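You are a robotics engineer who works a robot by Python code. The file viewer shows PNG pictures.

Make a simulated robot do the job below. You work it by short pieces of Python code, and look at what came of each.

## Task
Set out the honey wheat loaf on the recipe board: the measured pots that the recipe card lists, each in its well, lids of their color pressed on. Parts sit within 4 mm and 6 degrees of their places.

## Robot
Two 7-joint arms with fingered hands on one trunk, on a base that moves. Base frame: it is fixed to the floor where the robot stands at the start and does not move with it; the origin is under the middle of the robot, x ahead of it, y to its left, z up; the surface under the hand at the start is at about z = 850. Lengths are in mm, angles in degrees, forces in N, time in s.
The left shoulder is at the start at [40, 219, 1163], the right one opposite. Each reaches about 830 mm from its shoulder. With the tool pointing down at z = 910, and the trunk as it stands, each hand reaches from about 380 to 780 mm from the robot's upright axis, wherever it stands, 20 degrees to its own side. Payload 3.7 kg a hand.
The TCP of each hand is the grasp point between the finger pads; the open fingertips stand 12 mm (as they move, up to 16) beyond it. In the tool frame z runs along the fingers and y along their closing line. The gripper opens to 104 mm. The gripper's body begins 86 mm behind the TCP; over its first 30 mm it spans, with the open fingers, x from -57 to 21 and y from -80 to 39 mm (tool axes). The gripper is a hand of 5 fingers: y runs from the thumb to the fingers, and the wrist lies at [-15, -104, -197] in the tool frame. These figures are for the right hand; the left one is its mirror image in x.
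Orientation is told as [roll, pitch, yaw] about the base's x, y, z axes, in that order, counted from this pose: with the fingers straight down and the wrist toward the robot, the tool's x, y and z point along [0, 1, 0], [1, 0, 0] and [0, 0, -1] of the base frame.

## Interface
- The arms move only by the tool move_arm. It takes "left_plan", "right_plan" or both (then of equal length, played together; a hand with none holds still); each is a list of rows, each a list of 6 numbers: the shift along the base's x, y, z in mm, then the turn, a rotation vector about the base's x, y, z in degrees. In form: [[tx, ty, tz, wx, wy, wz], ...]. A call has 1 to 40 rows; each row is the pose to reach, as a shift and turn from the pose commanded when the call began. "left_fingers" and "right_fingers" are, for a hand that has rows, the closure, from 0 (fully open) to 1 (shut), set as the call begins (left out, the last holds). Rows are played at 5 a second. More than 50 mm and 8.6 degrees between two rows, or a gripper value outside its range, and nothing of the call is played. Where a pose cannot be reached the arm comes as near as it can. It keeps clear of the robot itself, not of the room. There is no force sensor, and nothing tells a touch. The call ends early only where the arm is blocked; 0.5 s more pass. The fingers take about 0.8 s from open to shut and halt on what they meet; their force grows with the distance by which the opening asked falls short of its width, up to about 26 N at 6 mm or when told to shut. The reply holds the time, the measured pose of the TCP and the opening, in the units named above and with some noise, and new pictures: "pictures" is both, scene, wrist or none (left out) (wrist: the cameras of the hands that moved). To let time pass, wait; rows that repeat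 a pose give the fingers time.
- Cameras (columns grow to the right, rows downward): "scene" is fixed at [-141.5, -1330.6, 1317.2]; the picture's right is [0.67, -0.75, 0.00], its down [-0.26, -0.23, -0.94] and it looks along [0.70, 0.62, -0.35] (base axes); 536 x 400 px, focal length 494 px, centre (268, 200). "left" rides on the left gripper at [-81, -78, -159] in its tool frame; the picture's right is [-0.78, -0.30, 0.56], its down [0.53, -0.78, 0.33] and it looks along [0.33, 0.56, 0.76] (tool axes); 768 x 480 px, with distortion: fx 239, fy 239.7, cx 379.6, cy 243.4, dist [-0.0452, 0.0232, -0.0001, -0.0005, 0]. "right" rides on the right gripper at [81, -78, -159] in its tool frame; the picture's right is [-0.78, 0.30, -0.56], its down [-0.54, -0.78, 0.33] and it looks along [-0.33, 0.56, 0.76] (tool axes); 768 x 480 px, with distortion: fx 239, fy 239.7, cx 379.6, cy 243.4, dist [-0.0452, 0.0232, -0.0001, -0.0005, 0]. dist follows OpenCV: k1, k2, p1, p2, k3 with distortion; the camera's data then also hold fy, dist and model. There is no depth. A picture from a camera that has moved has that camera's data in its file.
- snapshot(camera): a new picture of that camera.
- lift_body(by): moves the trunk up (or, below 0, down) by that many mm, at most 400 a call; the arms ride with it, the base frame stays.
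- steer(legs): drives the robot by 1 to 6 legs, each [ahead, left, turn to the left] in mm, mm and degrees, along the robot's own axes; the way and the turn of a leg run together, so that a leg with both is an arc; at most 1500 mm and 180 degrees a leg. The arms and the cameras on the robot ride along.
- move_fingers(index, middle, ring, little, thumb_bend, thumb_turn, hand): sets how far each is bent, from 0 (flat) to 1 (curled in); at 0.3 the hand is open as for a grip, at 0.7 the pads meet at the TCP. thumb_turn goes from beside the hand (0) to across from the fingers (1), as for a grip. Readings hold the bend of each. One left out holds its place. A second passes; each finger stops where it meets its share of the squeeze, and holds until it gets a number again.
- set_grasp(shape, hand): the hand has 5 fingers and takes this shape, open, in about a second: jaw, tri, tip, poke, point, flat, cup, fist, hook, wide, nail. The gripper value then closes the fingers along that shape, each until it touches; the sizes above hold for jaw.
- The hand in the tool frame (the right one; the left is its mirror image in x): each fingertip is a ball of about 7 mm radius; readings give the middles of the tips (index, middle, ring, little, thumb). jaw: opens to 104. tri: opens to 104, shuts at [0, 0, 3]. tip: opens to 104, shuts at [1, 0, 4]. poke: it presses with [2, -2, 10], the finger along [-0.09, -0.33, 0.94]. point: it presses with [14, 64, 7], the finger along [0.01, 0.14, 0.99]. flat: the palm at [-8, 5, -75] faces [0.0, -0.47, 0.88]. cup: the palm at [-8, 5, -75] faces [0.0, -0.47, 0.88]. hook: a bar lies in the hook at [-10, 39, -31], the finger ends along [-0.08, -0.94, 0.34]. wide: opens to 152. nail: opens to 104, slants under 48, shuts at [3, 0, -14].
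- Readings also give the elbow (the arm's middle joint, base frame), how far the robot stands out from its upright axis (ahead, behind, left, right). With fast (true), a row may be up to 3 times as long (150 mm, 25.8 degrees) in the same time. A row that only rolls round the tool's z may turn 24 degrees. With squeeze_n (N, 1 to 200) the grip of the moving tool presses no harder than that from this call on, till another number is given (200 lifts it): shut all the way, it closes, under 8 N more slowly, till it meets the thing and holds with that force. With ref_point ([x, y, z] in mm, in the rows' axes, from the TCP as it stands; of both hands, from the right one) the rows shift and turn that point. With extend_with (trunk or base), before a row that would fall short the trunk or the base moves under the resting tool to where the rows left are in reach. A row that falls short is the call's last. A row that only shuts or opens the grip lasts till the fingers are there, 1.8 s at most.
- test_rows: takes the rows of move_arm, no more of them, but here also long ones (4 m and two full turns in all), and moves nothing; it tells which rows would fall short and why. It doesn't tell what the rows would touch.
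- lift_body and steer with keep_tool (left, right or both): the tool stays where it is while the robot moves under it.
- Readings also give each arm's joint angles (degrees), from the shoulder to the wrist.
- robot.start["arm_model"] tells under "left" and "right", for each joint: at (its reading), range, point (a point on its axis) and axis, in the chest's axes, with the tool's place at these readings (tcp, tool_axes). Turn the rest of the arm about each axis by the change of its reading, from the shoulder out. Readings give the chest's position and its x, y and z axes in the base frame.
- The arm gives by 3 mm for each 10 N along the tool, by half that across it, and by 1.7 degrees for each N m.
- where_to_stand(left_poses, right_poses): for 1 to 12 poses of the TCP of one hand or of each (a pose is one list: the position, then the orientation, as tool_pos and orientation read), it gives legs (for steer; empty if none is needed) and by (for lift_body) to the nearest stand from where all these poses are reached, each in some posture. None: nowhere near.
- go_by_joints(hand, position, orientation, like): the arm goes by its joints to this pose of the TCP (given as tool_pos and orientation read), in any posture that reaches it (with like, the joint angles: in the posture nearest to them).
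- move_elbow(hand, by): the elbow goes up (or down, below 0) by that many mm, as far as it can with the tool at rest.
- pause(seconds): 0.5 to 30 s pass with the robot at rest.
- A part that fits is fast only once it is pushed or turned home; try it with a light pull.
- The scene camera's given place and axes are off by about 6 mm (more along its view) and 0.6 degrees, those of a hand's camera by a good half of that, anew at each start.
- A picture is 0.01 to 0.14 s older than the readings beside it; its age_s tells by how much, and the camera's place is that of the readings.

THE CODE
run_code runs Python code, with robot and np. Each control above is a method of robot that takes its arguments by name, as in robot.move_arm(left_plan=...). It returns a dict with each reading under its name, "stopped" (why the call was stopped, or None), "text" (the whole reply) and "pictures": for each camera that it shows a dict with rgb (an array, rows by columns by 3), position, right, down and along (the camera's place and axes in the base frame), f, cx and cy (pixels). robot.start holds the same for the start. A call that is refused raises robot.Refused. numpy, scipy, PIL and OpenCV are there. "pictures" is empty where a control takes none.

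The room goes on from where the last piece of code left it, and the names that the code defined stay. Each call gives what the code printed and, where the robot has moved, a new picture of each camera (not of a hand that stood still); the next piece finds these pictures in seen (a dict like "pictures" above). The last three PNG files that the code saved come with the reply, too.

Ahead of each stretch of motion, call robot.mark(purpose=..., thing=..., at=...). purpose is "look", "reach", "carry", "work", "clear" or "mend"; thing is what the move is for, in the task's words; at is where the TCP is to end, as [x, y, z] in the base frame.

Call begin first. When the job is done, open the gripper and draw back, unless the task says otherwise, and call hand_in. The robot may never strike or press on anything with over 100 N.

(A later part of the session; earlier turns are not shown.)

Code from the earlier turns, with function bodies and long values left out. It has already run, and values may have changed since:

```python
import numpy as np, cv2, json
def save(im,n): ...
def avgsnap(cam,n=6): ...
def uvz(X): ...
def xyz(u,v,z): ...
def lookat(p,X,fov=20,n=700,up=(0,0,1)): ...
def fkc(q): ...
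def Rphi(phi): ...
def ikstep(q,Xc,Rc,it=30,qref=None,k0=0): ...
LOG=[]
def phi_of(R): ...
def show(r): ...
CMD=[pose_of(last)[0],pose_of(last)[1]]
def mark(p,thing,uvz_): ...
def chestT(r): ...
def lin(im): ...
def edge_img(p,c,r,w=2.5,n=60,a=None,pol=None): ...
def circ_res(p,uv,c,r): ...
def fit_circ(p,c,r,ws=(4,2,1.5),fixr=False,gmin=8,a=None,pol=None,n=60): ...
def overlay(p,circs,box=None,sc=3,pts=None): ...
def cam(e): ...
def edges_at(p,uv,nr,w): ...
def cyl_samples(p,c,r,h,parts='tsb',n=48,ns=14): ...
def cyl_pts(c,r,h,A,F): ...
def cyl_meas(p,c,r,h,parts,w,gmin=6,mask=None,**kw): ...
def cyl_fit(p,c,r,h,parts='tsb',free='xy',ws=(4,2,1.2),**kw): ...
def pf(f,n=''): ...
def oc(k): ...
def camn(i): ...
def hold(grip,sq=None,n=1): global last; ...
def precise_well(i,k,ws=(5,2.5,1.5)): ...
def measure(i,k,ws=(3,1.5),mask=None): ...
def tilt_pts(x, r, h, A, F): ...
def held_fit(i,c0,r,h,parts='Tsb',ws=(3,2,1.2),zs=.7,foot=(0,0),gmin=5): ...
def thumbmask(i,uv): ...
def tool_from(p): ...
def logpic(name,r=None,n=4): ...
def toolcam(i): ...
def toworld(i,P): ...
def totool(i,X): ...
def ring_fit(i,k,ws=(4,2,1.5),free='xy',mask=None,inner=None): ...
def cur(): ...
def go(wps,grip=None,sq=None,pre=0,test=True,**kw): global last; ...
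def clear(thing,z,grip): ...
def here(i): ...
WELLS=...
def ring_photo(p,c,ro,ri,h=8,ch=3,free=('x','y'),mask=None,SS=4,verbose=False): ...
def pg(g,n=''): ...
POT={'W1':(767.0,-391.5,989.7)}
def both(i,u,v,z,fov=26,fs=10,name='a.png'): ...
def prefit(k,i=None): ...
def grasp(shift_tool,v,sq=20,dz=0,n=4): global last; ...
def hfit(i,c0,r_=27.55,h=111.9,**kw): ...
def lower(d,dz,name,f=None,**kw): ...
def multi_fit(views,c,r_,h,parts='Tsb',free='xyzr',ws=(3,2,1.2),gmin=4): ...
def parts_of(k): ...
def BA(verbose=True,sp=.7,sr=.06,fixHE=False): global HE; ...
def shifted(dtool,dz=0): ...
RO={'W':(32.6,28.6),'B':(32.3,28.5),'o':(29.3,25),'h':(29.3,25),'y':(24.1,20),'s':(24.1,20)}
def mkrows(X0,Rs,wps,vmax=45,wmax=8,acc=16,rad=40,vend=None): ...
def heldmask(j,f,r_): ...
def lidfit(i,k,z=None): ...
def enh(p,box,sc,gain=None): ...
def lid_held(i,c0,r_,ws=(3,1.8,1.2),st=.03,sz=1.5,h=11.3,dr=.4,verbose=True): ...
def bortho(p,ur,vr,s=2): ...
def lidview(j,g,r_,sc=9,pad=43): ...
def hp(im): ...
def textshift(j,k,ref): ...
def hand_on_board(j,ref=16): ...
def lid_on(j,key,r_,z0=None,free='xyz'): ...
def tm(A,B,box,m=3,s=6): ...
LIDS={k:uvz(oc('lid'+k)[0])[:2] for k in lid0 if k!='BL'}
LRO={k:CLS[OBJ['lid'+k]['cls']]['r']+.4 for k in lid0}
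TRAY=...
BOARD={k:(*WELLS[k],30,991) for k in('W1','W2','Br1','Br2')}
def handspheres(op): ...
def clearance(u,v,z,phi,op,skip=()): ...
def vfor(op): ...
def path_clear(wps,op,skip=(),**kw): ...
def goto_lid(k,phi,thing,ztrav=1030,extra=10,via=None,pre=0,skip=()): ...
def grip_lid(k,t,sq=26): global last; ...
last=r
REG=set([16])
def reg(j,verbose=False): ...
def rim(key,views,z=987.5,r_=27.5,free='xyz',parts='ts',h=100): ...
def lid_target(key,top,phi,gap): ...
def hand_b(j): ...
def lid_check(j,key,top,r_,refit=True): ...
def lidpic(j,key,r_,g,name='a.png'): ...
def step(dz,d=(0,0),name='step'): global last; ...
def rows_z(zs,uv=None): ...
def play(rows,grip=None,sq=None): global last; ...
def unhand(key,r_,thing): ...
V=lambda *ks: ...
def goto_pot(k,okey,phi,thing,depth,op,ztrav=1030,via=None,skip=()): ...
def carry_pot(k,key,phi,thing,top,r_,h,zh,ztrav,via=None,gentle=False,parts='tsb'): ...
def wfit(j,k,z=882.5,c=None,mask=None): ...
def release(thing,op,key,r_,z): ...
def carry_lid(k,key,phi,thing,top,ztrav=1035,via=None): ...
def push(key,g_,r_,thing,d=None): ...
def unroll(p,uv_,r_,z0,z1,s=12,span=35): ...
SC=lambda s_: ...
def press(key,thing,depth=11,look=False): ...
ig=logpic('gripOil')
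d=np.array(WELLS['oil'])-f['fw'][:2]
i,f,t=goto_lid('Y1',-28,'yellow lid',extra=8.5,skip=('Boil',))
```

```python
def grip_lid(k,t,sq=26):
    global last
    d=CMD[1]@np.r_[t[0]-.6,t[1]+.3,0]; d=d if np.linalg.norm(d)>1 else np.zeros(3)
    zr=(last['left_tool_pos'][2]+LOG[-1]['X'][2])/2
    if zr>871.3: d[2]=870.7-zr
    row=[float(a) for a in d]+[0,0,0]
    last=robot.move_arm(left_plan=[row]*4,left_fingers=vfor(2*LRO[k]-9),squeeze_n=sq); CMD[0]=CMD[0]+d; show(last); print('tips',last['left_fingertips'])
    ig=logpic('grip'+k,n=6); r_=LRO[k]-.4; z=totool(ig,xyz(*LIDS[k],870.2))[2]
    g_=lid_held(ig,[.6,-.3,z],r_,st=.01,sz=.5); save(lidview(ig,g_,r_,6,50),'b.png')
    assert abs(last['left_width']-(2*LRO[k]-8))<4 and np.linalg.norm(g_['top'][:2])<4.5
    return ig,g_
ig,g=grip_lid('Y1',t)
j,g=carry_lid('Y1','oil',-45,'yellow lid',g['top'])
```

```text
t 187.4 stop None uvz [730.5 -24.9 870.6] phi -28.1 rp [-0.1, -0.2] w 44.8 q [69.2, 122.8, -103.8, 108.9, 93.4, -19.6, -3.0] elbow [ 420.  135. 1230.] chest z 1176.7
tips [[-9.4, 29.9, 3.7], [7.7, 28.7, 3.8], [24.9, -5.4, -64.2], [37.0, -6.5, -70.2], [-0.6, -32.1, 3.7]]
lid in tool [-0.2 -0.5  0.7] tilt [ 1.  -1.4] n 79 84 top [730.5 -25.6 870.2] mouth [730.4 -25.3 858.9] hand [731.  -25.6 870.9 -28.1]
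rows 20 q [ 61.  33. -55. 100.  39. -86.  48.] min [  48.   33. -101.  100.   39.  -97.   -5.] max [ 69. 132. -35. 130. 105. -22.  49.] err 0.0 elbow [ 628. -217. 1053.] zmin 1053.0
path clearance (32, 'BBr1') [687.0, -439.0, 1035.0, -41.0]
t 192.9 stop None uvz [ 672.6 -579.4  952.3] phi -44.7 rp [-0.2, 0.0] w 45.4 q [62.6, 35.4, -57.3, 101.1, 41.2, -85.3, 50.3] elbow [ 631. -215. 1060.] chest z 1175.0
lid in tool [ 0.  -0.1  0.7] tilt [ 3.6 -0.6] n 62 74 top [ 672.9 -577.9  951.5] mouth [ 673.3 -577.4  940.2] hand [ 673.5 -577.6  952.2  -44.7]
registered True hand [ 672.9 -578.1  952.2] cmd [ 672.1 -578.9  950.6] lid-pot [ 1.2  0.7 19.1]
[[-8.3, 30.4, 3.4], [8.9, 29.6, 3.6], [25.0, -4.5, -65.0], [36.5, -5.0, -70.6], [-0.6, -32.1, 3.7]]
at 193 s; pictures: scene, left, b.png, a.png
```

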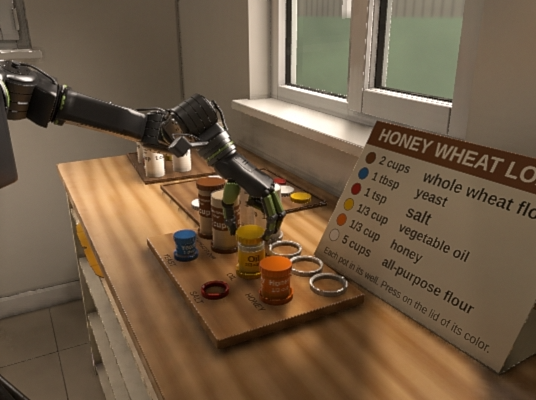

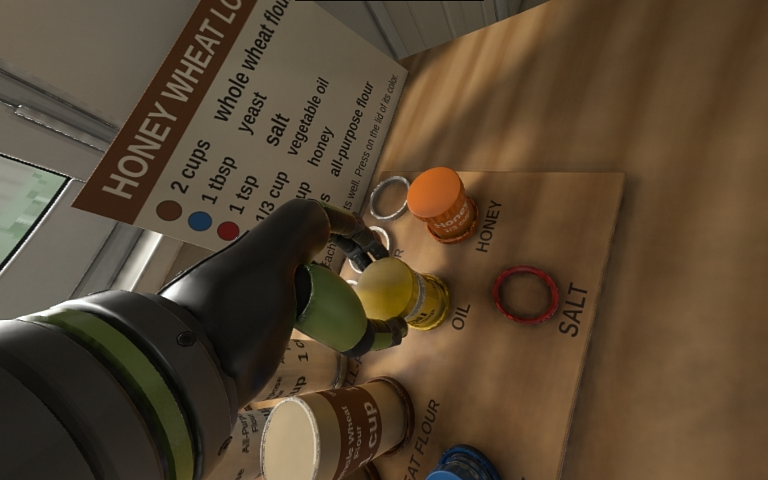

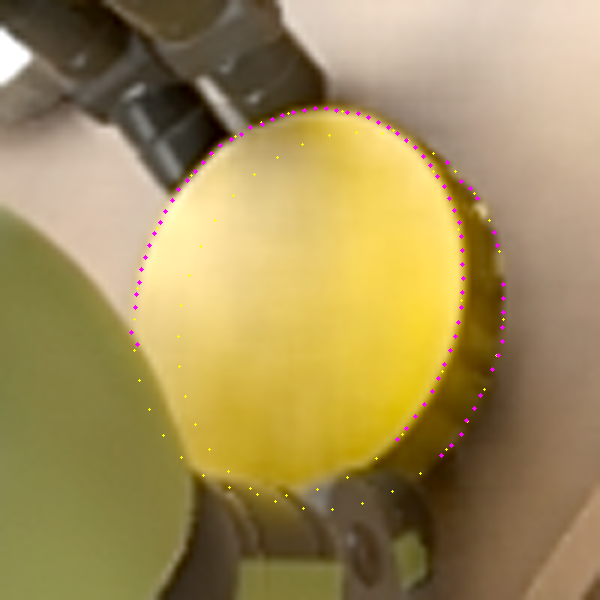

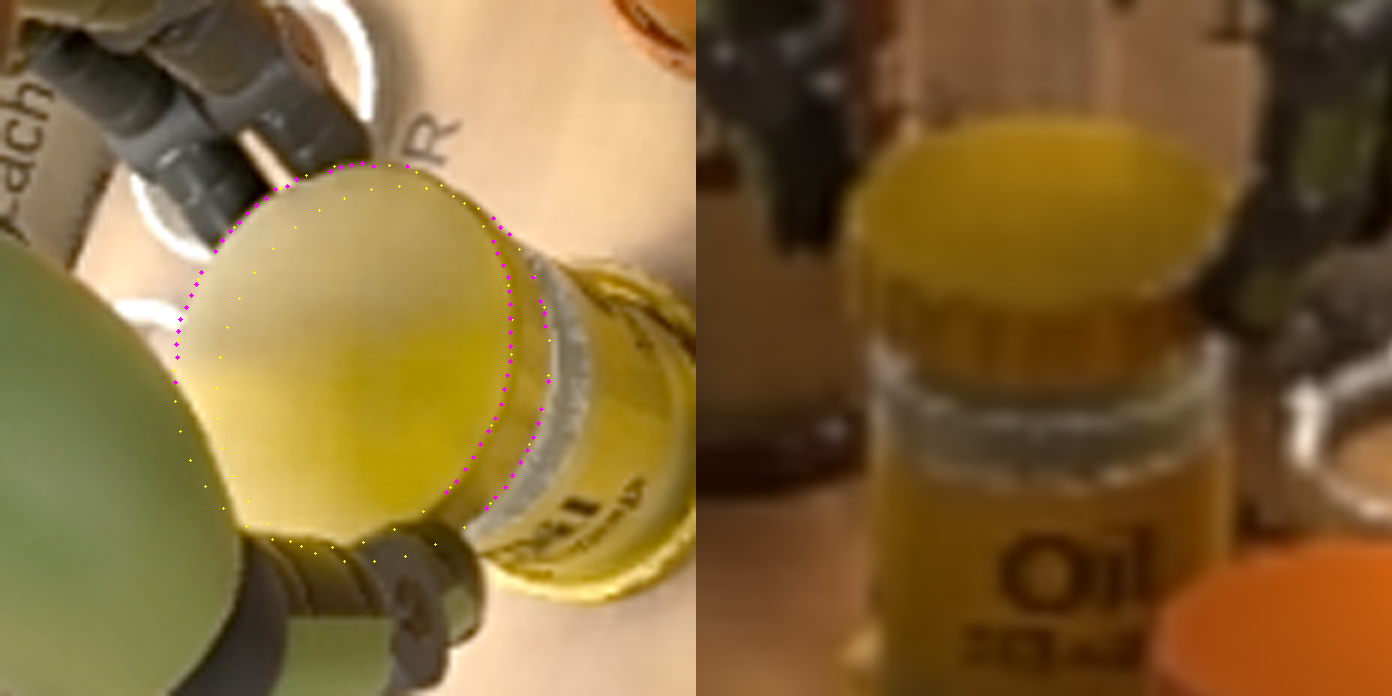

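```python
def seat_and_press(key,g_,r_,thing,d=None):
    j,g2=push(key,g_,r_,thing,d); h=g2['tw'][2]-POT[key][2]
    assert 1<h<6 and np.linalg.norm(g2['tw'][:2]-POT[key][:2])<3, 'not seated'
    j,f,on=unhand(key,r_,thing); assert 1.5<on[2]-POT[key][2]<6.5
    press(key,thing); s_=avgsnap('scene',6)[0]; save(lookat(SC(s_),xyz(*POT[key])-[0,0,15],7,600)['rgb'],'b.png')
seat_and_press('oil',g,26.1,'yellow lid',d=np.array([-.6,-1.0]))
```

```text
shift [-0.6 -1. ] down 15.1
t 194.7 stop None uvz [ 671.1 -579.1  933.2] phi -44.7 rp [-0.3, -0.3] w 46.0 q [60.5, 35.5, -58.0, 100.8, 39.3, -83.1, 50.7] elbow [ 629. -207. 1055.] chest z 1175.1
lid in tool [0.  0.4 0.1] tilt [-0.2 -0.2] n 62 79 top [ 672.7 -578.5  934.1] mouth [ 672.7 -578.6  922.8] hand [ 673.  -577.9  934.9  -44.8]
give 3.2 lid-pot [1.1 0.1 1.7]
t 196.0 stop None uvz [ 670.1 -577.3  952.7] phi -44.8 rp [-0.2, 0.0] w 61.3 q [62.4, 35.4, -56.9, 101.5, 41.1, -85.7, 50.2] elbow [ 633. -213. 1059.] chest z 1175.0
oil lid top free fit [ 672.8 -578.3  933.7] on pot axis [ 671.7 -578.3  935.4] n 79 84 shift [-0. -0.]
t 198.6 stop None uvz [ 671.6 -576.9  946.9] phi -44.7 rp [-0.4, -0.5] w 8.4 q [61.5, 35.4, -57.0, 101.1, 40.1, -84.5, 50.2] elbow [ 629. -209. 1058.] chest z 1175.0
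pressed at [ 672.2 -576.8  947.6] tips [-8.8, 10.0, 3.4] [-0.1, -12.1, 3.0] force ~ 36 N; touch - rim 4.4
t 199.8 stop None uvz [ 671.6 -578.   963.1] phi -44.7 rp [-0.1, 0.0] w 8.4 q [63.2, 35.2, -56.1, 101.7, 41.7, -87.0, 49.8] elbow [ 631. -214. 1063.] chest z 1174.1
at 200 s; pictures: scene, left, a.png, b.png
```

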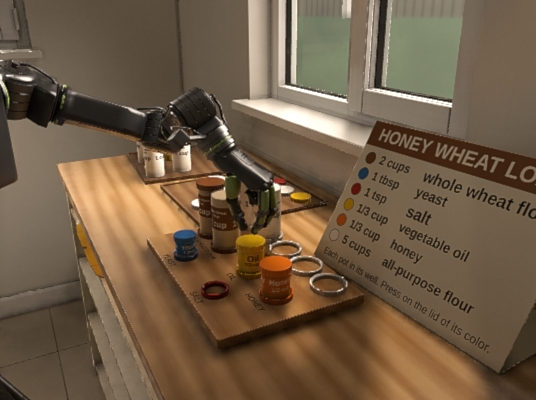

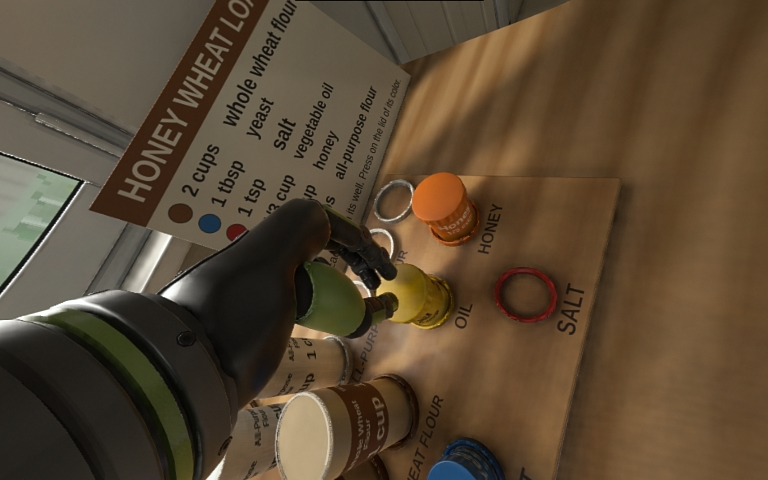

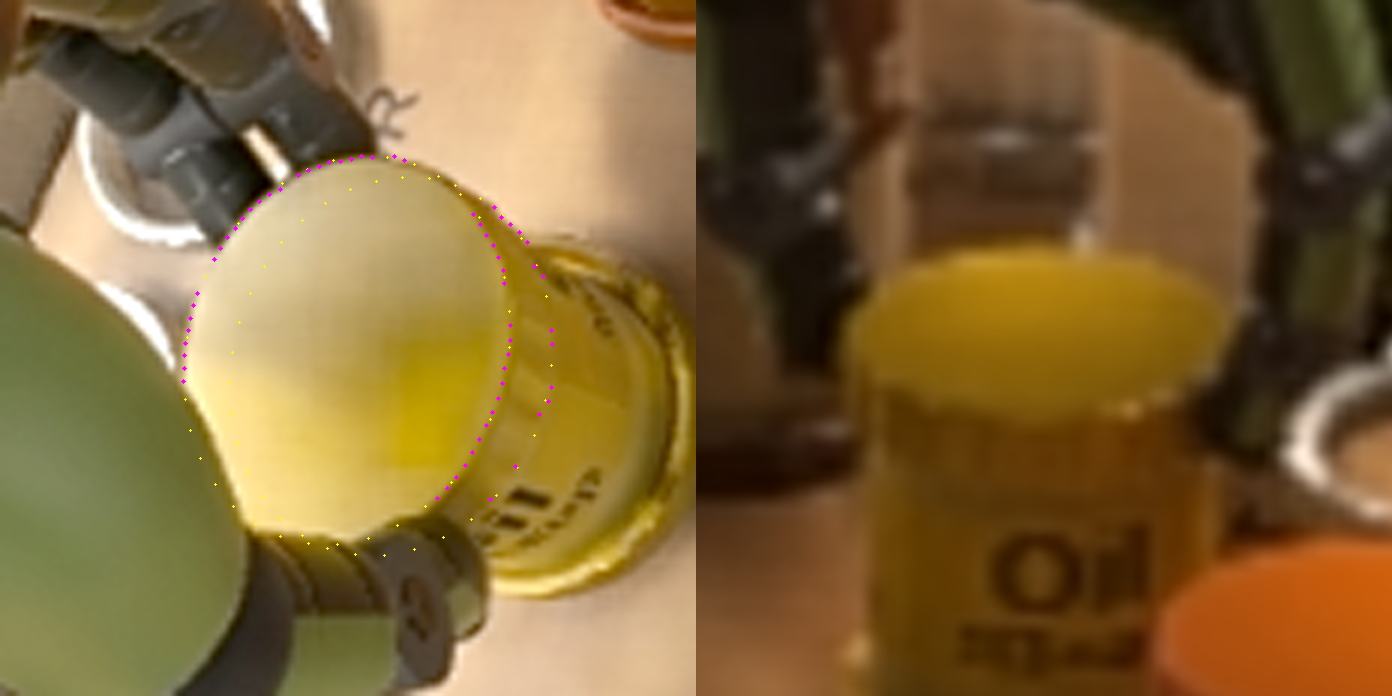

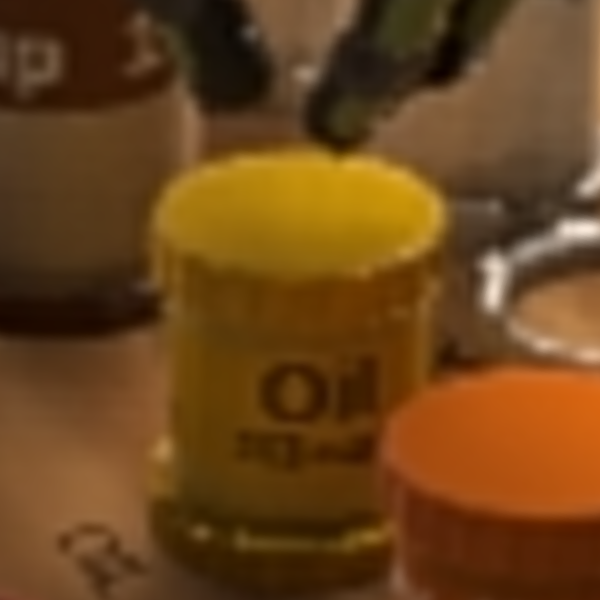

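```python
def sim(wps,r=None,**kw):
    r=r or last; cp,cR=chestT(r); q=np.array(r['left_joint angles']); rows,Q=mkrows(CMD[0],CMD[1],wps,**kw); out=[]; best=1e9
    obs=np.array(list(TRAY.values())+list(BOARD.values()))
    for w in Q:
        q,e_,ea,pts=ikstep(q,cR.T@(xyz(*w[:3])-cp),cR.T@Rphi(w[3]),15); el=uvz(cp+cR@pts[3]); wr=uvz(cp+cR@pts[5]); out.append(np.r_[q,e_,el])
        P=el+np.linspace(0,1,12)[:,None]*(wr-el)
        d=np.hypot(np.clip(np.hypot(P[:,None,0]-obs[:,0],P[:,None,1]-obs[:,1])-obs[:,2],0,None),np.clip(P[:,None,2]-obs[:,3],0,None))-55
        best=min(best,d.min(),el[2]-60-875)
    out=np.array(out); print('rows',len(rows),'q',out[-1,:7].round(0),'j2max',out[:,1].max().round(0),'j4',out[:,3].min().round(0),out[:,3].max().round(0),'j6',out[:,5].min().round(0),out[:,5].max().round(0),'err',out[:,7].max().round(1),'elbow zmin',out[:,10].min().round(0),'forearm clear',round(best))
    assert best>15
    return rows
i,f,t=goto_pot('B','potB',42,'all-purpose flour pot',17.5,76,via=[(780,-100,1035,0)],skip=('Boil',))
```

```text
rows 24 q [ 65. 134. -98.  85.  82. -37.  48.] j2max 139.0 j4 85.0 125.0 j6 -98.0 -37.0 err 0.0 elbow zmin 1070.0 forearm clear 74
path clearance (28, 'BBr1') [704.0, -437.0, 1031.0, -32.0]
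t 205.3 stop None uvz [710.9 272.8 955.2] phi 41.8 rp [-0.3, 0.0] w 77.2 q [67.7, 134.4, -97.4, 83.7, 81.5, -39.1, 46.2] elbow [ 359.  135. 1251.] chest z 1175.6
B (array([711.1, 271.3, 971.5]), 'r', np.float64(27.55), 'h', np.float64(112.5), 'n', 56, 59, 'e', np.float64(0.21))
in tool [ -2.1  -1.2 -18. ] [710.6 273.6 953.5  41.8]
at 205 s; pictures: scene, right, left
```

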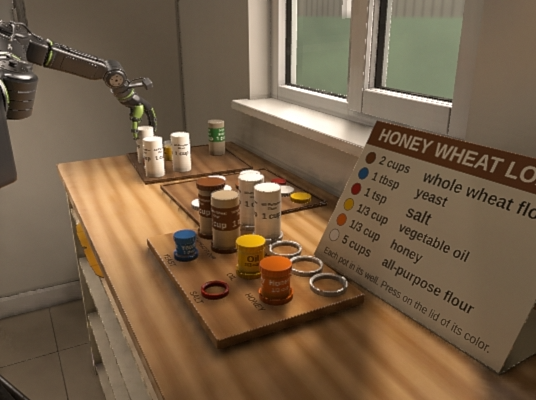

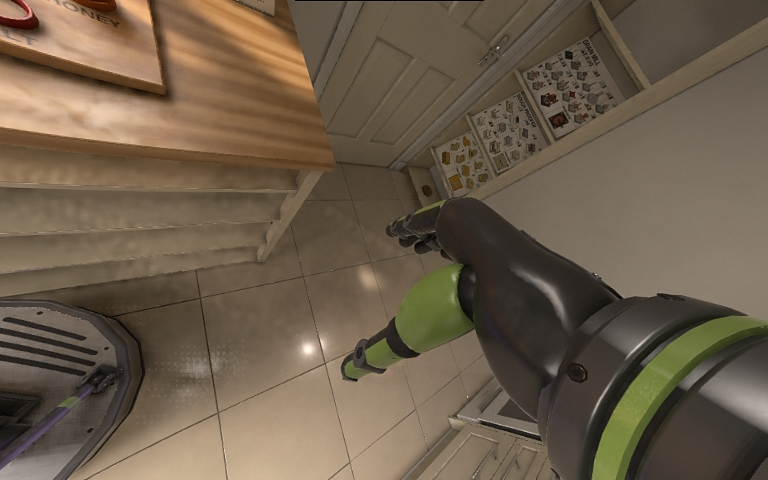

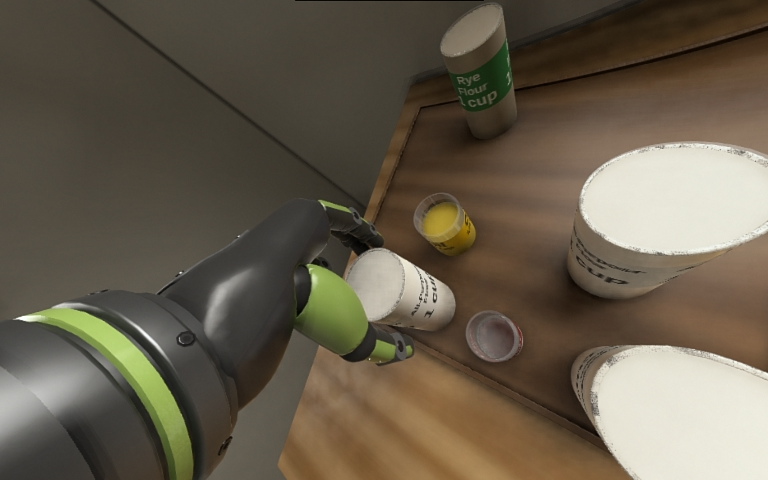

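```python
def tall(k,key,t,via,phi=-45):
    global i,f
    grasp([t[0]-.8,t[1]+.3],.555,20); ig=logpic('grip'+k); f=hfit(ig,[.5,0,t[2]],27.55,112.5,parts='tsb',zs=.3); assert 44<last['left_width']<53
    i,f=carry_pot(k,key,phi,'all-purpose flour pot',f['top'],27.55,112.5,993,1122,via=via)
    d=np.array(WELLS[key])-f['fw'][:2]; print('foot to well',d.round(1),'hand',hand_b(i).round(1),'registered',i in REG)
    save(overlay(camn(i),[(xyz(*WELLS[k_],882.5),RO[k_[0]][0]) for k_ in ('W3','W4','W5')],(310,190,520,400),5,f['uv']),'a.png'); return d
d=tall('B','W3',t,[(790,-100,1122,0)])
```

```text
t 207.3 stop None uvz [712.7 267.9 955. ] phi 41.9 rp [-0.1, 0.0] w 47.8 q [67.2, 134.3, -97.1, 84.8, 80.5, -39.3, 48.0] elbow [ 358.  134. 1253.] chest z 1175.6
tips [[-8.3, 31.3, 3.9], [9.3, 30.7, 4.2], [25.2, -6.2, -64.2], [36.5, -7.1, -70.0], [0.4, -34.1, 3.2]]
top [  0.9  -1.6 -18.1] foot [ 1.3 -0.4 94.4] 69 73 world [711.  267.4 974.3] [711.7 268.5 861.8] hand [712.8 267.8 956.2  41.9]
rows 27 q [-56. 146.  38.  88.  89. -35.  53.] j2max 146.0 j4 82.0 112.0 j6 -65.0 -35.0 err 0.0 elbow zmin 1259.0 forearm clear 144
path clearance (18, 'BW2') [767.0, -543.0, 993.0, -45.0]
t 214.0 stop None uvz [ 767.7 -540.2  992.4] phi -44.7 rp [0.2, -0.2] w 47.7 q [-56.6, 143.5, 40.0, 90.1, 85.8, -36.8, 55.1] elbow [ 624. -197. 1309.] chest z 1176.7
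top [  1.2  -1.1 -18.1] foot [ 2.4 -0.8 94.4] 61 68 world [ 767.3 -539.4 1011.7] [ 768.9 -538.6  899.2] hand [ 767.  -538.9  993.1  -44.6]
foot to well [-2.2 -2.3] hand [ 767.3 -541.   993.6] registered True
at 214 s; pictures: scene, right, left, a.png
```

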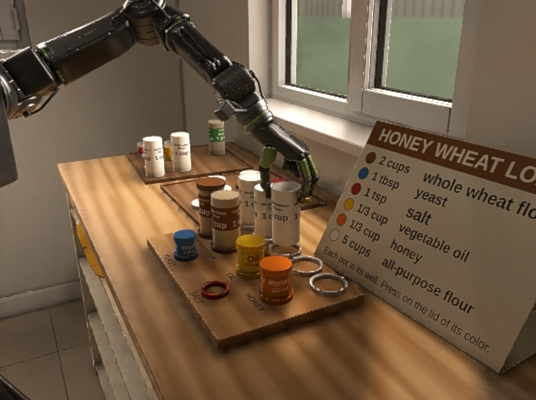

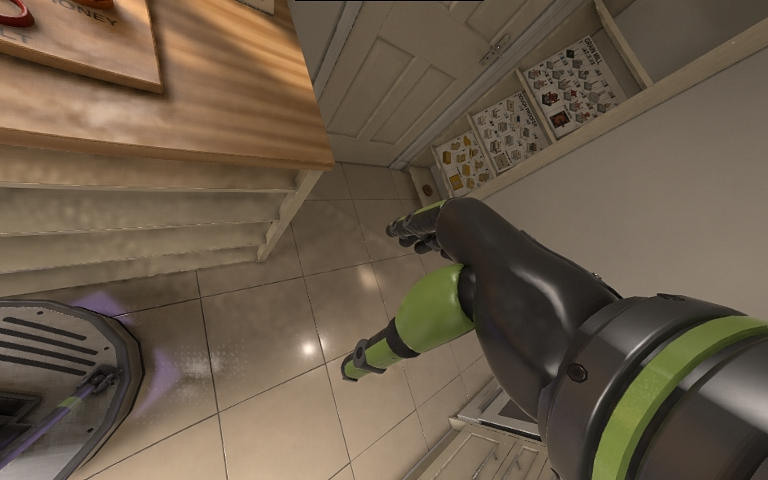

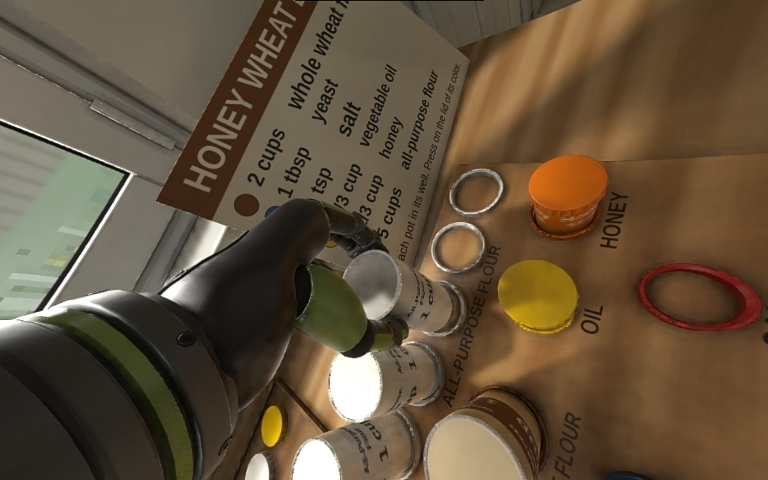

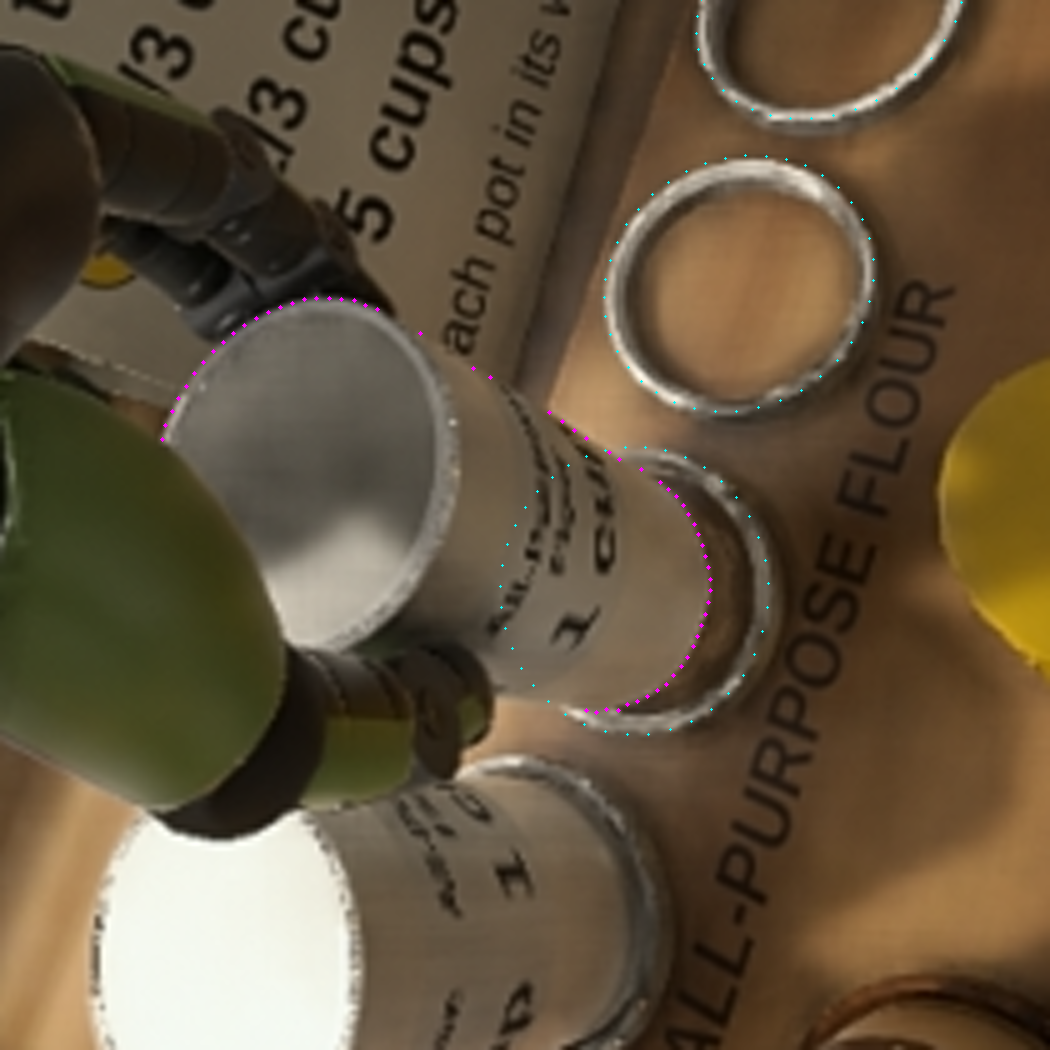

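```python
i=lower((-2.0,-2.2),-25.3,'setW3'); reg(i); print(hand_b(i).round(1)); both(i,*WELLS['W3'],900)
def chain(q,legs):
    cp,cR=chestT(last); c=cur()
    for nm,wps in legs:
        rows,Q=mkrows(xyz(*c[:3]),Rphi(c[3]),wps,rad=35); E=0; zmin=1e9
        for w in Q: q,e_,ea,pts=ikstep(q,cR.T@(xyz(*w[:3])-cp),cR.T@Rphi(w[3]),15); E=max(E,e_); zmin=min(zmin,(cp+cR@pts[3])[2])
        c=Q[-1]; print(nm,q.round(0),'err',round(E,1),'elbow',uvz(cp+cR@pts[3]).round(0),round(zmin))
    return q
c=cur()
legs=[('C',[(c[0],c[1],1035,-45),(800,-100,1035,0),(785,129,1035,25),(785,129,954,25)]),('W4',[(785,129,1122,25),(800,-100,1122,0),(765,-618,1122,-45),(765,-618,969,-45)]),
('A',[(765,-618,1035,-45),(780,-100,1035,0),(695,116,1035,25),(695,116,954,25)]),('W5',[(695,116,1122,25),(800,-100,1122,0),(764,-693,1122,-48),(764,-693,969,-48)])]
q=chain(np.array(last['left_joint angles']),legs)
```

```text
t 215.1 stop None uvz [ 765.1 -543.8  969.3] phi -44.7 rp [0.2, -0.2] w 47.7 q [-59.2, 144.6, 38.9, 89.9, 81.9, -34.5, 59.2] elbow [ 628. -203. 1300.] chest z 1176.7
hand [ 766.1 -542.7  969.3  -44.6] cmd [ 765.2 -544.8  967.7]
[ 765.2 -542.9  970.1]
C [-21.  45.  76.  96.  30. -93.  13.] err 0.0 elbow [450.  52. 980.] 980
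W4 [-65. 145.  49.  86.  79. -38.  59.] err 39.9 elbow [ 638. -216. 1279.] 987
A [-37.  34.  85. 115.  41. -95.  20.] err 35.4 elbow [359.  73. 976.] 976
W5 [-65. 142.  53.  89.  76. -34.  58.] err 106.8 elbow [ 641. -200. 1276.] 982
at 215 s; pictures: scene, left, a.png
```

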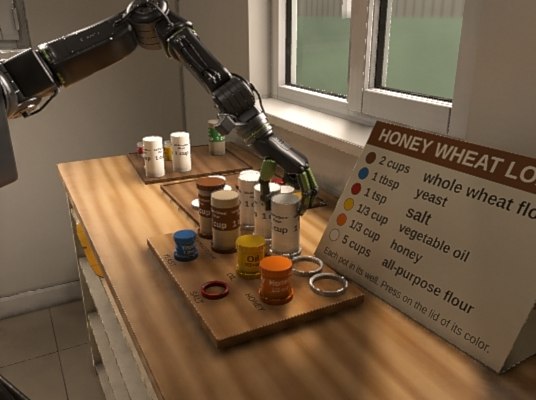

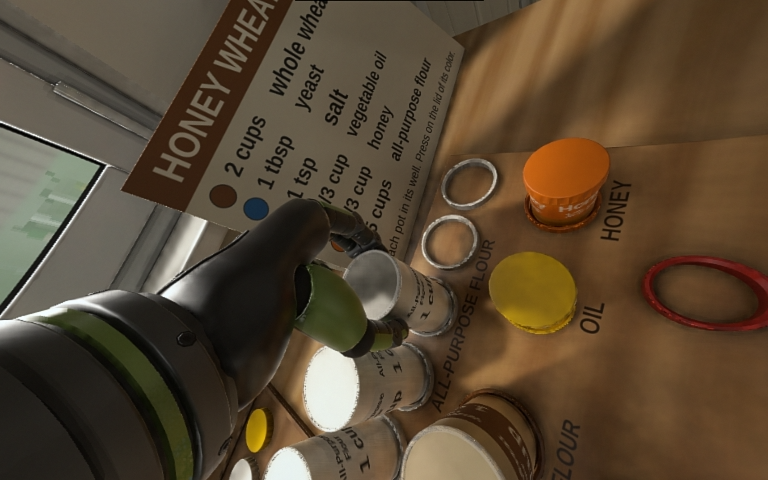

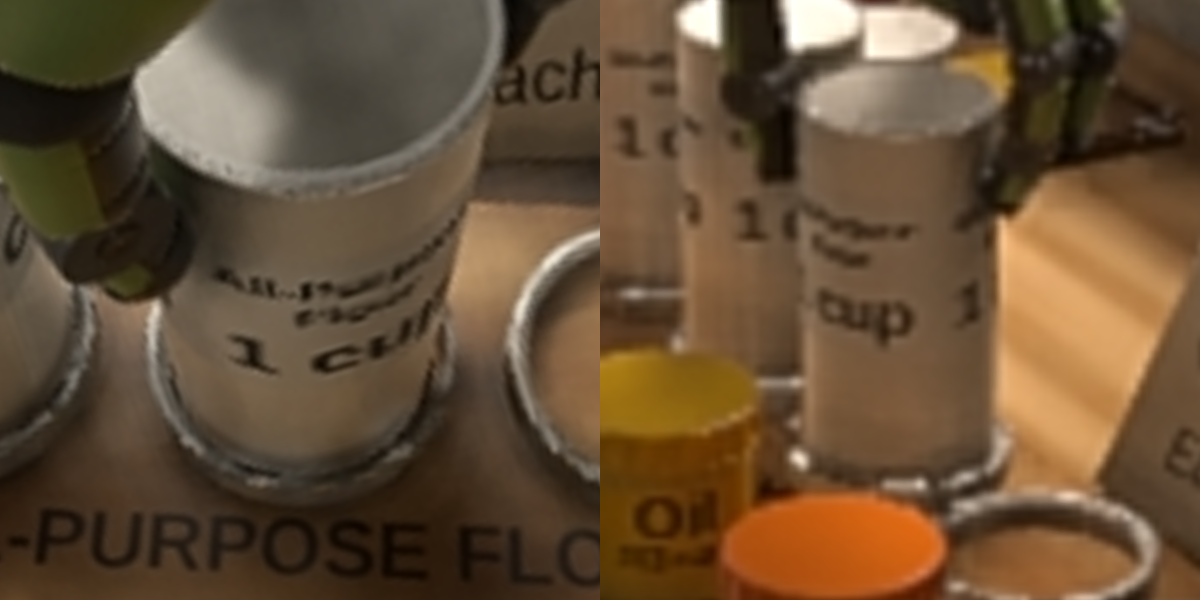

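```python
q0=np.array(last['left_joint angles']); c=cur()
for zt_ in (1060,1090,1120,1150):
    for via in [(800,-100),(860,-100),(740,-100)]:
        print(zt_,via,end=' '); chain(q0,[('C',[(c[0],c[1],zt_,-45),(*via,zt_,-5),(785,129,zt_-10,25),(785,129,954,25)])])
```

```text
1060 (800, -100) C [-17.  45.  76.  96.  28. -94.  11.] err 0.0 elbow [457.  42. 973.] 973
1060 (860, -100) C [-17.  45.  76.  96.  27. -94.  10.] err 0.0 elbow [459.  40. 972.] 972
1060 (740, -100) C [-21.  45.  76.  96.  30. -93.  13.] err 0.0 elbow [450.  51. 980.] 980
1090 (800, -100) C [-15.  44.  76.  96.  26. -95.   9.] err 0.0 elbow [462.  35. 970.] 970
1090 (860, -100) C [-12.  44.  76.  96.  24. -96.   6.] err 0.0 elbow [469.  26. 965.] 965
1090 (740, -100) C [-26.  46.  76.  96.  33. -91.  16.] err 0.0 elbow [442.  64. 990.] 990
1120 (800, -100) C [-20.  45.  76.  96.  29. -93.  12.] err 0.0 elbow [453.  48. 978.] 978
1120 (860, -100) C [-15.  44.  76.  96.  26. -95.   9.] err 0.0 elbow [463.  35. 969.] 969
1120 (740, -100) C [-33.  48.  77.  96.  38. -88.  21.] err 0.0 elbow [ 429.   81. 1007.] 1007
1150 (800, -100) C [-26.  46.  76.  96.  34. -91.  16.] err 0.0 elbow [441.  65. 990.] 990
1150 (860, -100) C [-21.  46.  76.  96.  31. -93.  13.] err 0.0 elbow [449.  53. 981.] 981
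1150 (740, -100) C [-41.  49.  77.  96.  43. -84.  25.] err 0.0 elbow [ 418.   98. 1028.] 1028
at 215 s; pictures: none, as the robot has not moved
```

```python
cp,cR=chestT(last)
def solve(w,qref): return ikstep(qref,cR.T@(xyz(*w[:3])-cp),cR.T@Rphi(w[3]),60)
qa=q0.copy()
for z in np.linspace(c[2],1100,6): qa=solve((c[0],c[1],z,-45),qa)[0]
print(qa.round(0))
for tgt,qr in [((785,129,1060,25),[92,125,-92,95,75,-60,30]),((820,-100,1080,0),[88,90,-88,110,65,-80,55]),((785,129,1060,25),[105,125,-92,95,75,-60,30])]:
    qb,e_,ea,pts=solve(tgt,np.array(qr,float)); print('target',tgt,qb.round(0),round(e_,2),'elbow',uvz(cp+cR@pts[3]).round(0))
    for s_ in np.linspace(0,1,11):
        t_,R_,pts,_=fkc(qa+(qb-qa)*s_); print('   ',uvz(cp+cR@t_).round(0),'tilt',round(np.degrees(np.arccos(-(cR@R_)[2,2]))),'elbow',uvz(cp+cR@pts[3]).round(0))
```

```text
[-49. 144.  46.  85. 101. -49.  41.]
target (785, 129, 1060, 25) [ 87. 125. -74.  94.  70. -73.  38.] 0.0 elbow [ 401.  140. 1190.]
code84:10: RuntimeWarning: invalid value encountered in arccos
  t_,R_,pts,_=fkc(qa+(qb-qa)*s_); print('   ',uvz(cp+cR@t_).round(0),'tilt',round(np.degrees(np.arccos(-(cR@R_)[2,2]))),'elbow',uvz(cp+cR@pts[3]).round(0))
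Traceback (most recent call last):
  File "code84", line 10, in <module>
    t_,R_,pts,_=fkc(qa+(qb-qa)*s_); print('   ',uvz(cp+cR@t_).round(0),'tilt',round(np.degrees(np.arccos(-(cR@R_)[2,2]))),'elbow',uvz(cp+cR@pts[3]).round(0))
                                                                              ~~~~~^^^^^^^^^^^^^^^^^^^^^^^^^^^^^^^^^^^^^^
ValueError: cannot convert float NaN to integer
at 215 s; pictures: none, as the robot has not moved
```

```python
def jpath(qa,qb):
    for s_ in np.linspace(0,1,11):
        t_,R_,pts,_=fkc(qa+(qb-qa)*s_); print('   ',uvz(cp+cR@t_).round(0),'tilt',round(np.degrees(np.arccos(np.clip(-(cR@R_)[2,2],-1,1)))),'elbow',uvz(cp+cR@pts[3]).round(0))
for tgt,qr in [((785,129,1060,25),[100,125,-92,95,75,-60,30]),((820,-100,1080,0),[88,90,-88,110,65,-80,55])]:
    qb,e_,ea,pts=solve(tgt,np.array(qr,float)); print('target',tgt,qb.round(0),round(e_,2)); jpath(qa,qb)
```

```text
target (785, 129, 1060, 25) [ 92. 124. -76.  94.  68. -76.  37.] 0.0
    [ 765. -545. 1100.] tilt 0 elbow [ 611. -185. 1341.]
    [ 825. -464. 1167.] tilt 11 elbow [ 583. -143. 1379.]
    [ 865. -368. 1231.] tilt 19 elbow [ 550.  -97. 1403.]
    [ 883. -261. 1282.] tilt 25 elbow [ 515.  -49. 1411.]
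    [ 881. -152. 1311.] tilt 27 elbow [ 481.   -2. 1405.]
    [ 865.  -50. 1312.] tilt 26 elbow [ 450.   41. 1386.]
    [ 842.   35. 1287.] tilt 23 elbow [ 425.   78. 1354.]
    [ 819.   97. 1241.] tilt 18 elbow [ 407.  107. 1314.]
    [ 800.  133. 1182.] tilt 12 elbow [ 397.  127. 1268.]
    [ 788.  143. 1119.] tilt 6 elbow [ 397.  138. 1221.]
    [ 785.  129. 1060.] tilt 0 elbow [ 405.  139. 1175.]
target (820, -100, 1080, 0) [ 98. 104. -77. 106.  68. -83.  42.] 0.0
    [ 765. -545. 1100.] tilt 0 elbow [ 611. -185. 1341.]
    [ 824. -453. 1161.] tilt 9 elbow [ 585. -133. 1375.]
    [ 859. -352. 1211.] tilt 15 elbow [ 555.  -78. 1391.]
    [ 872. -251. 1240.] tilt 18 elbow [ 526.  -25. 1389.]
    [ 869. -161. 1244.] tilt 17 elbow [ 500.   22. 1372.]
    [ 857.  -93. 1224.] tilt 14 elbow [ 480.   61. 1342.]
    [ 844.  -50. 1190.] tilt 10 elbow [ 470.   89. 1304.]
    [ 833.  -35. 1150.] tilt 6 elbow [ 468.  105. 1264.]
    [ 825.  -43. 1115.] tilt 2 elbow [ 476.  111. 1226.]
    [ 822.  -67. 1090.] tilt 0 elbow [ 490.  107. 1195.]
    [ 820. -100. 1080.] tilt 0 elbow [ 510.   97. 1174.]
at 215 s; pictures: none, as the robot has not moved
```

```python
def chain(q,legs,c):
    for nm,wps in legs:
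        rows,Q=mkrows(xyz(*c[:3]),Rphi(c[3]),wps,rad=35); E=0; zmin=1e9; j2=0
        for w in Q: q,e_,ea,pts=ikstep(q,cR.T@(xyz(*w[:3])-cp),cR.T@Rphi(w[3]),15); E=max(E,e_); zmin=min(zmin,(cp+cR@pts[3])[2]); j2=max(j2,q[1])
        c=Q[-1]; print('  ',nm,q.round(0),'err',round(E,1),'j2max',round(j2),'elbow',uvz(cp+cR@pts[3]).round(0),round(zmin))
    return q
legs=[('C',[(785,129,954,20)]),('W4',[(785,129,1122,20),(830,-100,1122,0),(765,-618,1122,-45),(765,-618,969,-45)]),
('A',[(765,-618,1035,-45),(800,-100,1035,0),(695,116,1035,20),(695,116,954,20)]),('W5',[(695,116,1122,20),(820,-100,1122,0),(764,-693,1122,-48),(764,-693,969,-48)]),
('salt',[(764,-693,1035,-48),(800,-100,1035,0),(704,197,1035,30),(704,197,889,30)]),('saltw',[(704,197,1045,30),(790,-100,1045,0),(585,-615,1045,-60),(585,-615,905,-60)])]
for j1 in (95,110,125):
    qb,e_,ea,pts=solve((785,129,1050,20),np.array([j1,122,-92,95,75,-60,30.])); print(qb.round(0),uvz(cp+cR@pts[3]).round(0)); chain(qb,legs,np.array([785,129,1050,20.]))
```

```text
[ 91. 125. -77.  94.  71. -72.  31.] [ 399.  140. 1177.]
   C [ 95. 127. -96.  95.  65. -58.  37.] err 0.0 j2max 127 elbow [ 390.  141. 1159.] 1159
   W4 [ 76.  31. -68.  74.  52. -71.  38.] err 0.0 j2max 127 elbow [ 642. -251. 1117.] 1117
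   A [ 80. 142. -95. 114.  66. -48.  47.] err 0.0 j2max 144 elbow [ 310.  142. 1218.] 1124
   W5 [ 72.  11. -47.  51.  37. -72.  22.] err 0.0 j2max 145 elbow [ 594. -343. 1095.] 1095
   salt [  61.  132. -107.   97.   63.  -23.   66.] err 0.0 j2max 143 elbow [ 378.  130. 1269.] 1073
   saltw [-61. 145.  44. 114.  54. -35.  84.] err 65.4 j2max 145 elbow [ 633. -212. 1293.] 1281
[101. 124. -79.  94.  67. -77.  29.] [ 406.  138. 1150.]
   C [104. 128. -97.  95.  62. -63.  34.] err 0.0 j2max 128 elbow [ 391.  138. 1130.] 1130
   W4 [ 81.  32. -77.  74.  57. -67.  41.] err 0.0 j2max 127 elbow [ 646. -247. 1138.] 1133
   A [ 90. 143. -95. 114.  64. -56.  42.] err 0.0 j2max 143 elbow [ 303.  144. 1174.] 1145
   W5 [ 75.  13. -55.  51.  43. -70.  25.] err 0.0 j2max 143 elbow [ 602. -337. 1107.] 1107
   salt [  68.  134. -107.   97.   64.  -28.   60.] err 0.0 j2max 143 elbow [ 362.  137. 1248.] 1100
   saltw [-60. 146.  43. 115.  54. -34.  85.] err 66.8 j2max 146 elbow [ 631. -213. 1298.] 1218
[110. 123. -82.  94.  62. -82.  27.] [ 416.  132. 1126.]
   C [113. 129. -99.  95.  58. -68.  31.] err 0.0 j2max 129 elbow [ 393.  132. 1102.] 1102
   W4 [ 86.  33. -85.  74.  61. -63.  44.] err 0.0 j2max 128 elbow [ 648. -245. 1159.] 1106
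   A [101. 144. -95. 114.  61. -64.  37.] err 0.0 j2max 144 elbow [ 303.  140. 1131.] 1131
   W5 [ 79.  15. -65.  51.  51. -67.  29.] err 0.0 j2max 143 elbow [ 610. -331. 1125.] 1125
   salt [  82.  137. -107.   97.   63.  -38.   51.] err 0.0 j2max 142 elbow [ 337.  145. 1203.] 1132
   saltw [ 59.  29. -64. 104.  38. -79.  47.] err 0.0 j2max 142 elbow [ 617. -240. 1037.] 1037
at 215 s; pictures: none, as the robot has not moved
```

```python
j=release('all-purpose flour pot',75,'W3',27.5,987)
c=cur(); go([(c[0],c[1],1065,c[3])])
qb,e_,ea,pts=solve((785.5,129,1060,20),np.array([132,122,-92,95,75,-60,30.])); print(qb.round(0)); jpath(np.array(last['left_joint angles']),qb)
mark('reach','all-purpose flour pot',(785.5,129,954))
try:
    r=robot.go_by_joints(hand='left',position=[float(a) for a in xyz(785.5,129,1060)],orientation=[0,0,20-19.8],like=[float(a) for a in qb]); last=r; show(r); print(r['text'][:200])
    CMD[0]=xyz(785.5,129,1060); CMD[1]=Rphi(20)
except robot.Refused as ex: print('refused',ex)
```

```text
t 216.4 stop None uvz [ 764.8 -544.5  967.9] phi -44.7 rp [0.2, -0.2] w 78.3 q [-59.3, 144.6, 38.9, 89.9, 81.8, -34.5, 59.3] elbow [ 628. -208. 1300.] chest z 1176.7
tips [[-8.5, 44.3, 3.9], [8.4, 44.5, 3.8], [25.8, -7.0, -58.1], [36.1, -9.4, -64.2], [-0.5, -45.6, 2.7]]
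rim (array([ 766.6, -541.1,  987. ]), 'r', 27.5, 'h', 100, 'n', 32, 38, 'e', np.float64(0.19))
t 218.0 stop None uvz [ 764.5 -544.1 1065.8] phi -44.7 rp [0.2, -0.2] w 78.3 q [-50.2, 143.3, 43.6, 87.8, 96.0, -44.4, 45.8] elbow [ 611. -188. 1333.] chest z 1176.7
[114. 122. -81.  93.  60. -86.  25.]
    [ 766. -540. 1068.] tilt 0 elbow [ 616. -183. 1333.]
    [ 835. -454. 1155.] tilt 14 elbow [ 583. -137. 1378.]
    [ 875. -346. 1239.] tilt 24 elbow [ 544.  -84. 1404.]
    [ 887. -226. 1303.] tilt 30 elbow [ 503.  -30. 1410.]
    [ 875. -105. 1335.] tilt 32 elbow [ 464.   22. 1396.]
    [ 849.    4. 1331.] tilt 30 elbow [ 431.   67. 1366.]
    [ 819.   89. 1295.] tilt 25 elbow [ 407.  103. 1322.]
    [ 794.  143. 1238.] tilt 19 elbow [ 394.  127. 1270.]
    [ 780.  165. 1171.] tilt 12 elbow [ 393.  139. 1215.]
    [ 778.  158. 1109.] tilt 5 elbow [ 404.  139. 1163.]
    [ 785.  129. 1060.] tilt 0 elbow [ 425.  128. 1118.]
t 224.4 stop None uvz [ 786.5  129.7 1060.2] phi 20.1 rp [0.0, -0.3] w 78.3 q [109.6, 122.4, -80.0, 92.9, 62.1, -83.7, 26.5] elbow [ 421.  130. 1129.] chest z 1176.1
time_s: 224.4
left_tool_pos: [783.9, -144.4, 1060.2]
left_orientation: [0.0, -0.3, 0.3]
left_width: 78.3
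left_shape: tri
left_bend: [0.41, 0.41, 0.95, 0.96, 0.39, 0.99]
left_fingertips: [[-8.5, 44.3,
at 224 s; pictures: scene, left
```

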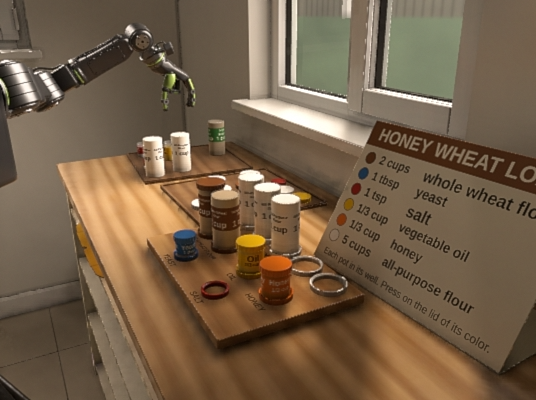

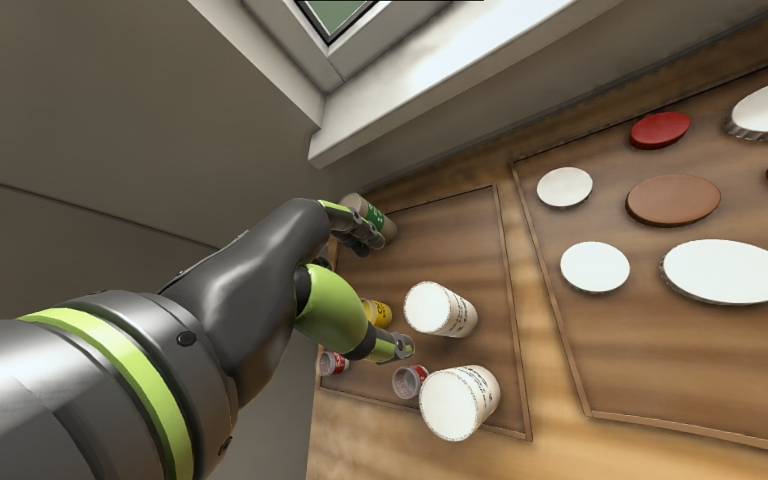

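```python
i=logpic('hovC'); f=cyl_fit(camn(i),*oc('potC'),'ts','xy'); t=totool(i,f['c']); print(t.round(1))
tt=shifted([t[0]-.8,t[1]+.3]); wps=[(tt[0],tt[1],1000,28),(tt[0],tt[1],954,28)]
sim(wps); assert path_clear(wps,78,('TC',))>=5
go(wps,vend=10,rad=20); i=logpic('preC'); t=prefit('potC')
assert np.linalg.norm(t[:2])<5
d=tall('C','W4',t,[(830,-100,1122,0)])
```

```text
[ 1.  -2.4 87.9]
rows 5 q [112. 127. -99.  97.  53. -72.  42.] j2max 127.0 j4 94.0 97.0 j6 -83.0 -72.0 err 0.0 elbow zmin 1106.0 forearm clear 120
path clearance (6, 'TA') [783.0, 128.0, 954.0, 28.0]
t 225.9 stop None uvz [783.5 128.9 954.3] phi 27.8 rp [-0.1, -0.1] w 78.3 q [110.9, 127.3, -98.6, 96.5, 54.5, -70.9, 41.9] elbow [ 397.  133. 1108.] chest z 1173.7
potC (array([783.3, 130.3, 971.5]), 'r', np.float64(27.55), 'h', np.float64(112.5), 'n', 54, 59, 'e', np.float64(0.2))
in tool [  1.4   1.4 -17.2] [782.8 128.3 954.3  27.9]
t 227.2 stop None uvz [784.3 128.4 953.6] phi 27.7 rp [-0.1, -0.1] w 46.6 q [110.9, 127.0, -98.7, 96.0, 54.6, -70.7, 41.7] elbow [ 400.  133. 1110.] chest z 1173.6
tips [[-9.0, 30.3, 4.4], [9.3, 30.0, 4.1], [24.6, -6.9, -59.5], [36.5, -7.5, -65.6], [0.1, -33.1, 3.5]]
top [  0.5  -1.9 -20.2] foot [ 1.1 -0.3 92.3] 70 70 world [783.8 129.4 974.9] [784.9 130.7 862.4] hand [785.8 129.9 954.6  27.8]
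rows 25 q [ 88.  32. -83.  72.  63. -66.  42.] j2max 126.0 j4 68.0 105.0 j6 -96.0 -66.0 err 0.0 elbow zmin 1111.0 forearm clear 129
path clearance (20, 'BW3') [766.0, -619.0, 993.0, -45.0]
t 233.8 stop None uvz [ 766.  -620.2  994.2] phi -45.0 rp [0.2, 0.0] w 47.9 q [88.6, 32.9, -84.0, 73.7, 63.2, -66.2, 42.5] elbow [ 646. -248. 1169.] chest z 1174.0
top [  0.5  -3.1 -20.1] foot [ 0.9 -3.  92.4] 63 68 world [ 764.7 -616.4 1014.2] [ 765.2 -615.8  901.7] hand [ 765.3 -618.8  994.   -44.9]
foot to well [ 0.2 -1.8] hand [ 766.6 -618.9  994. ] registered True
at 234 s; pictures: scene, left, a.png
```

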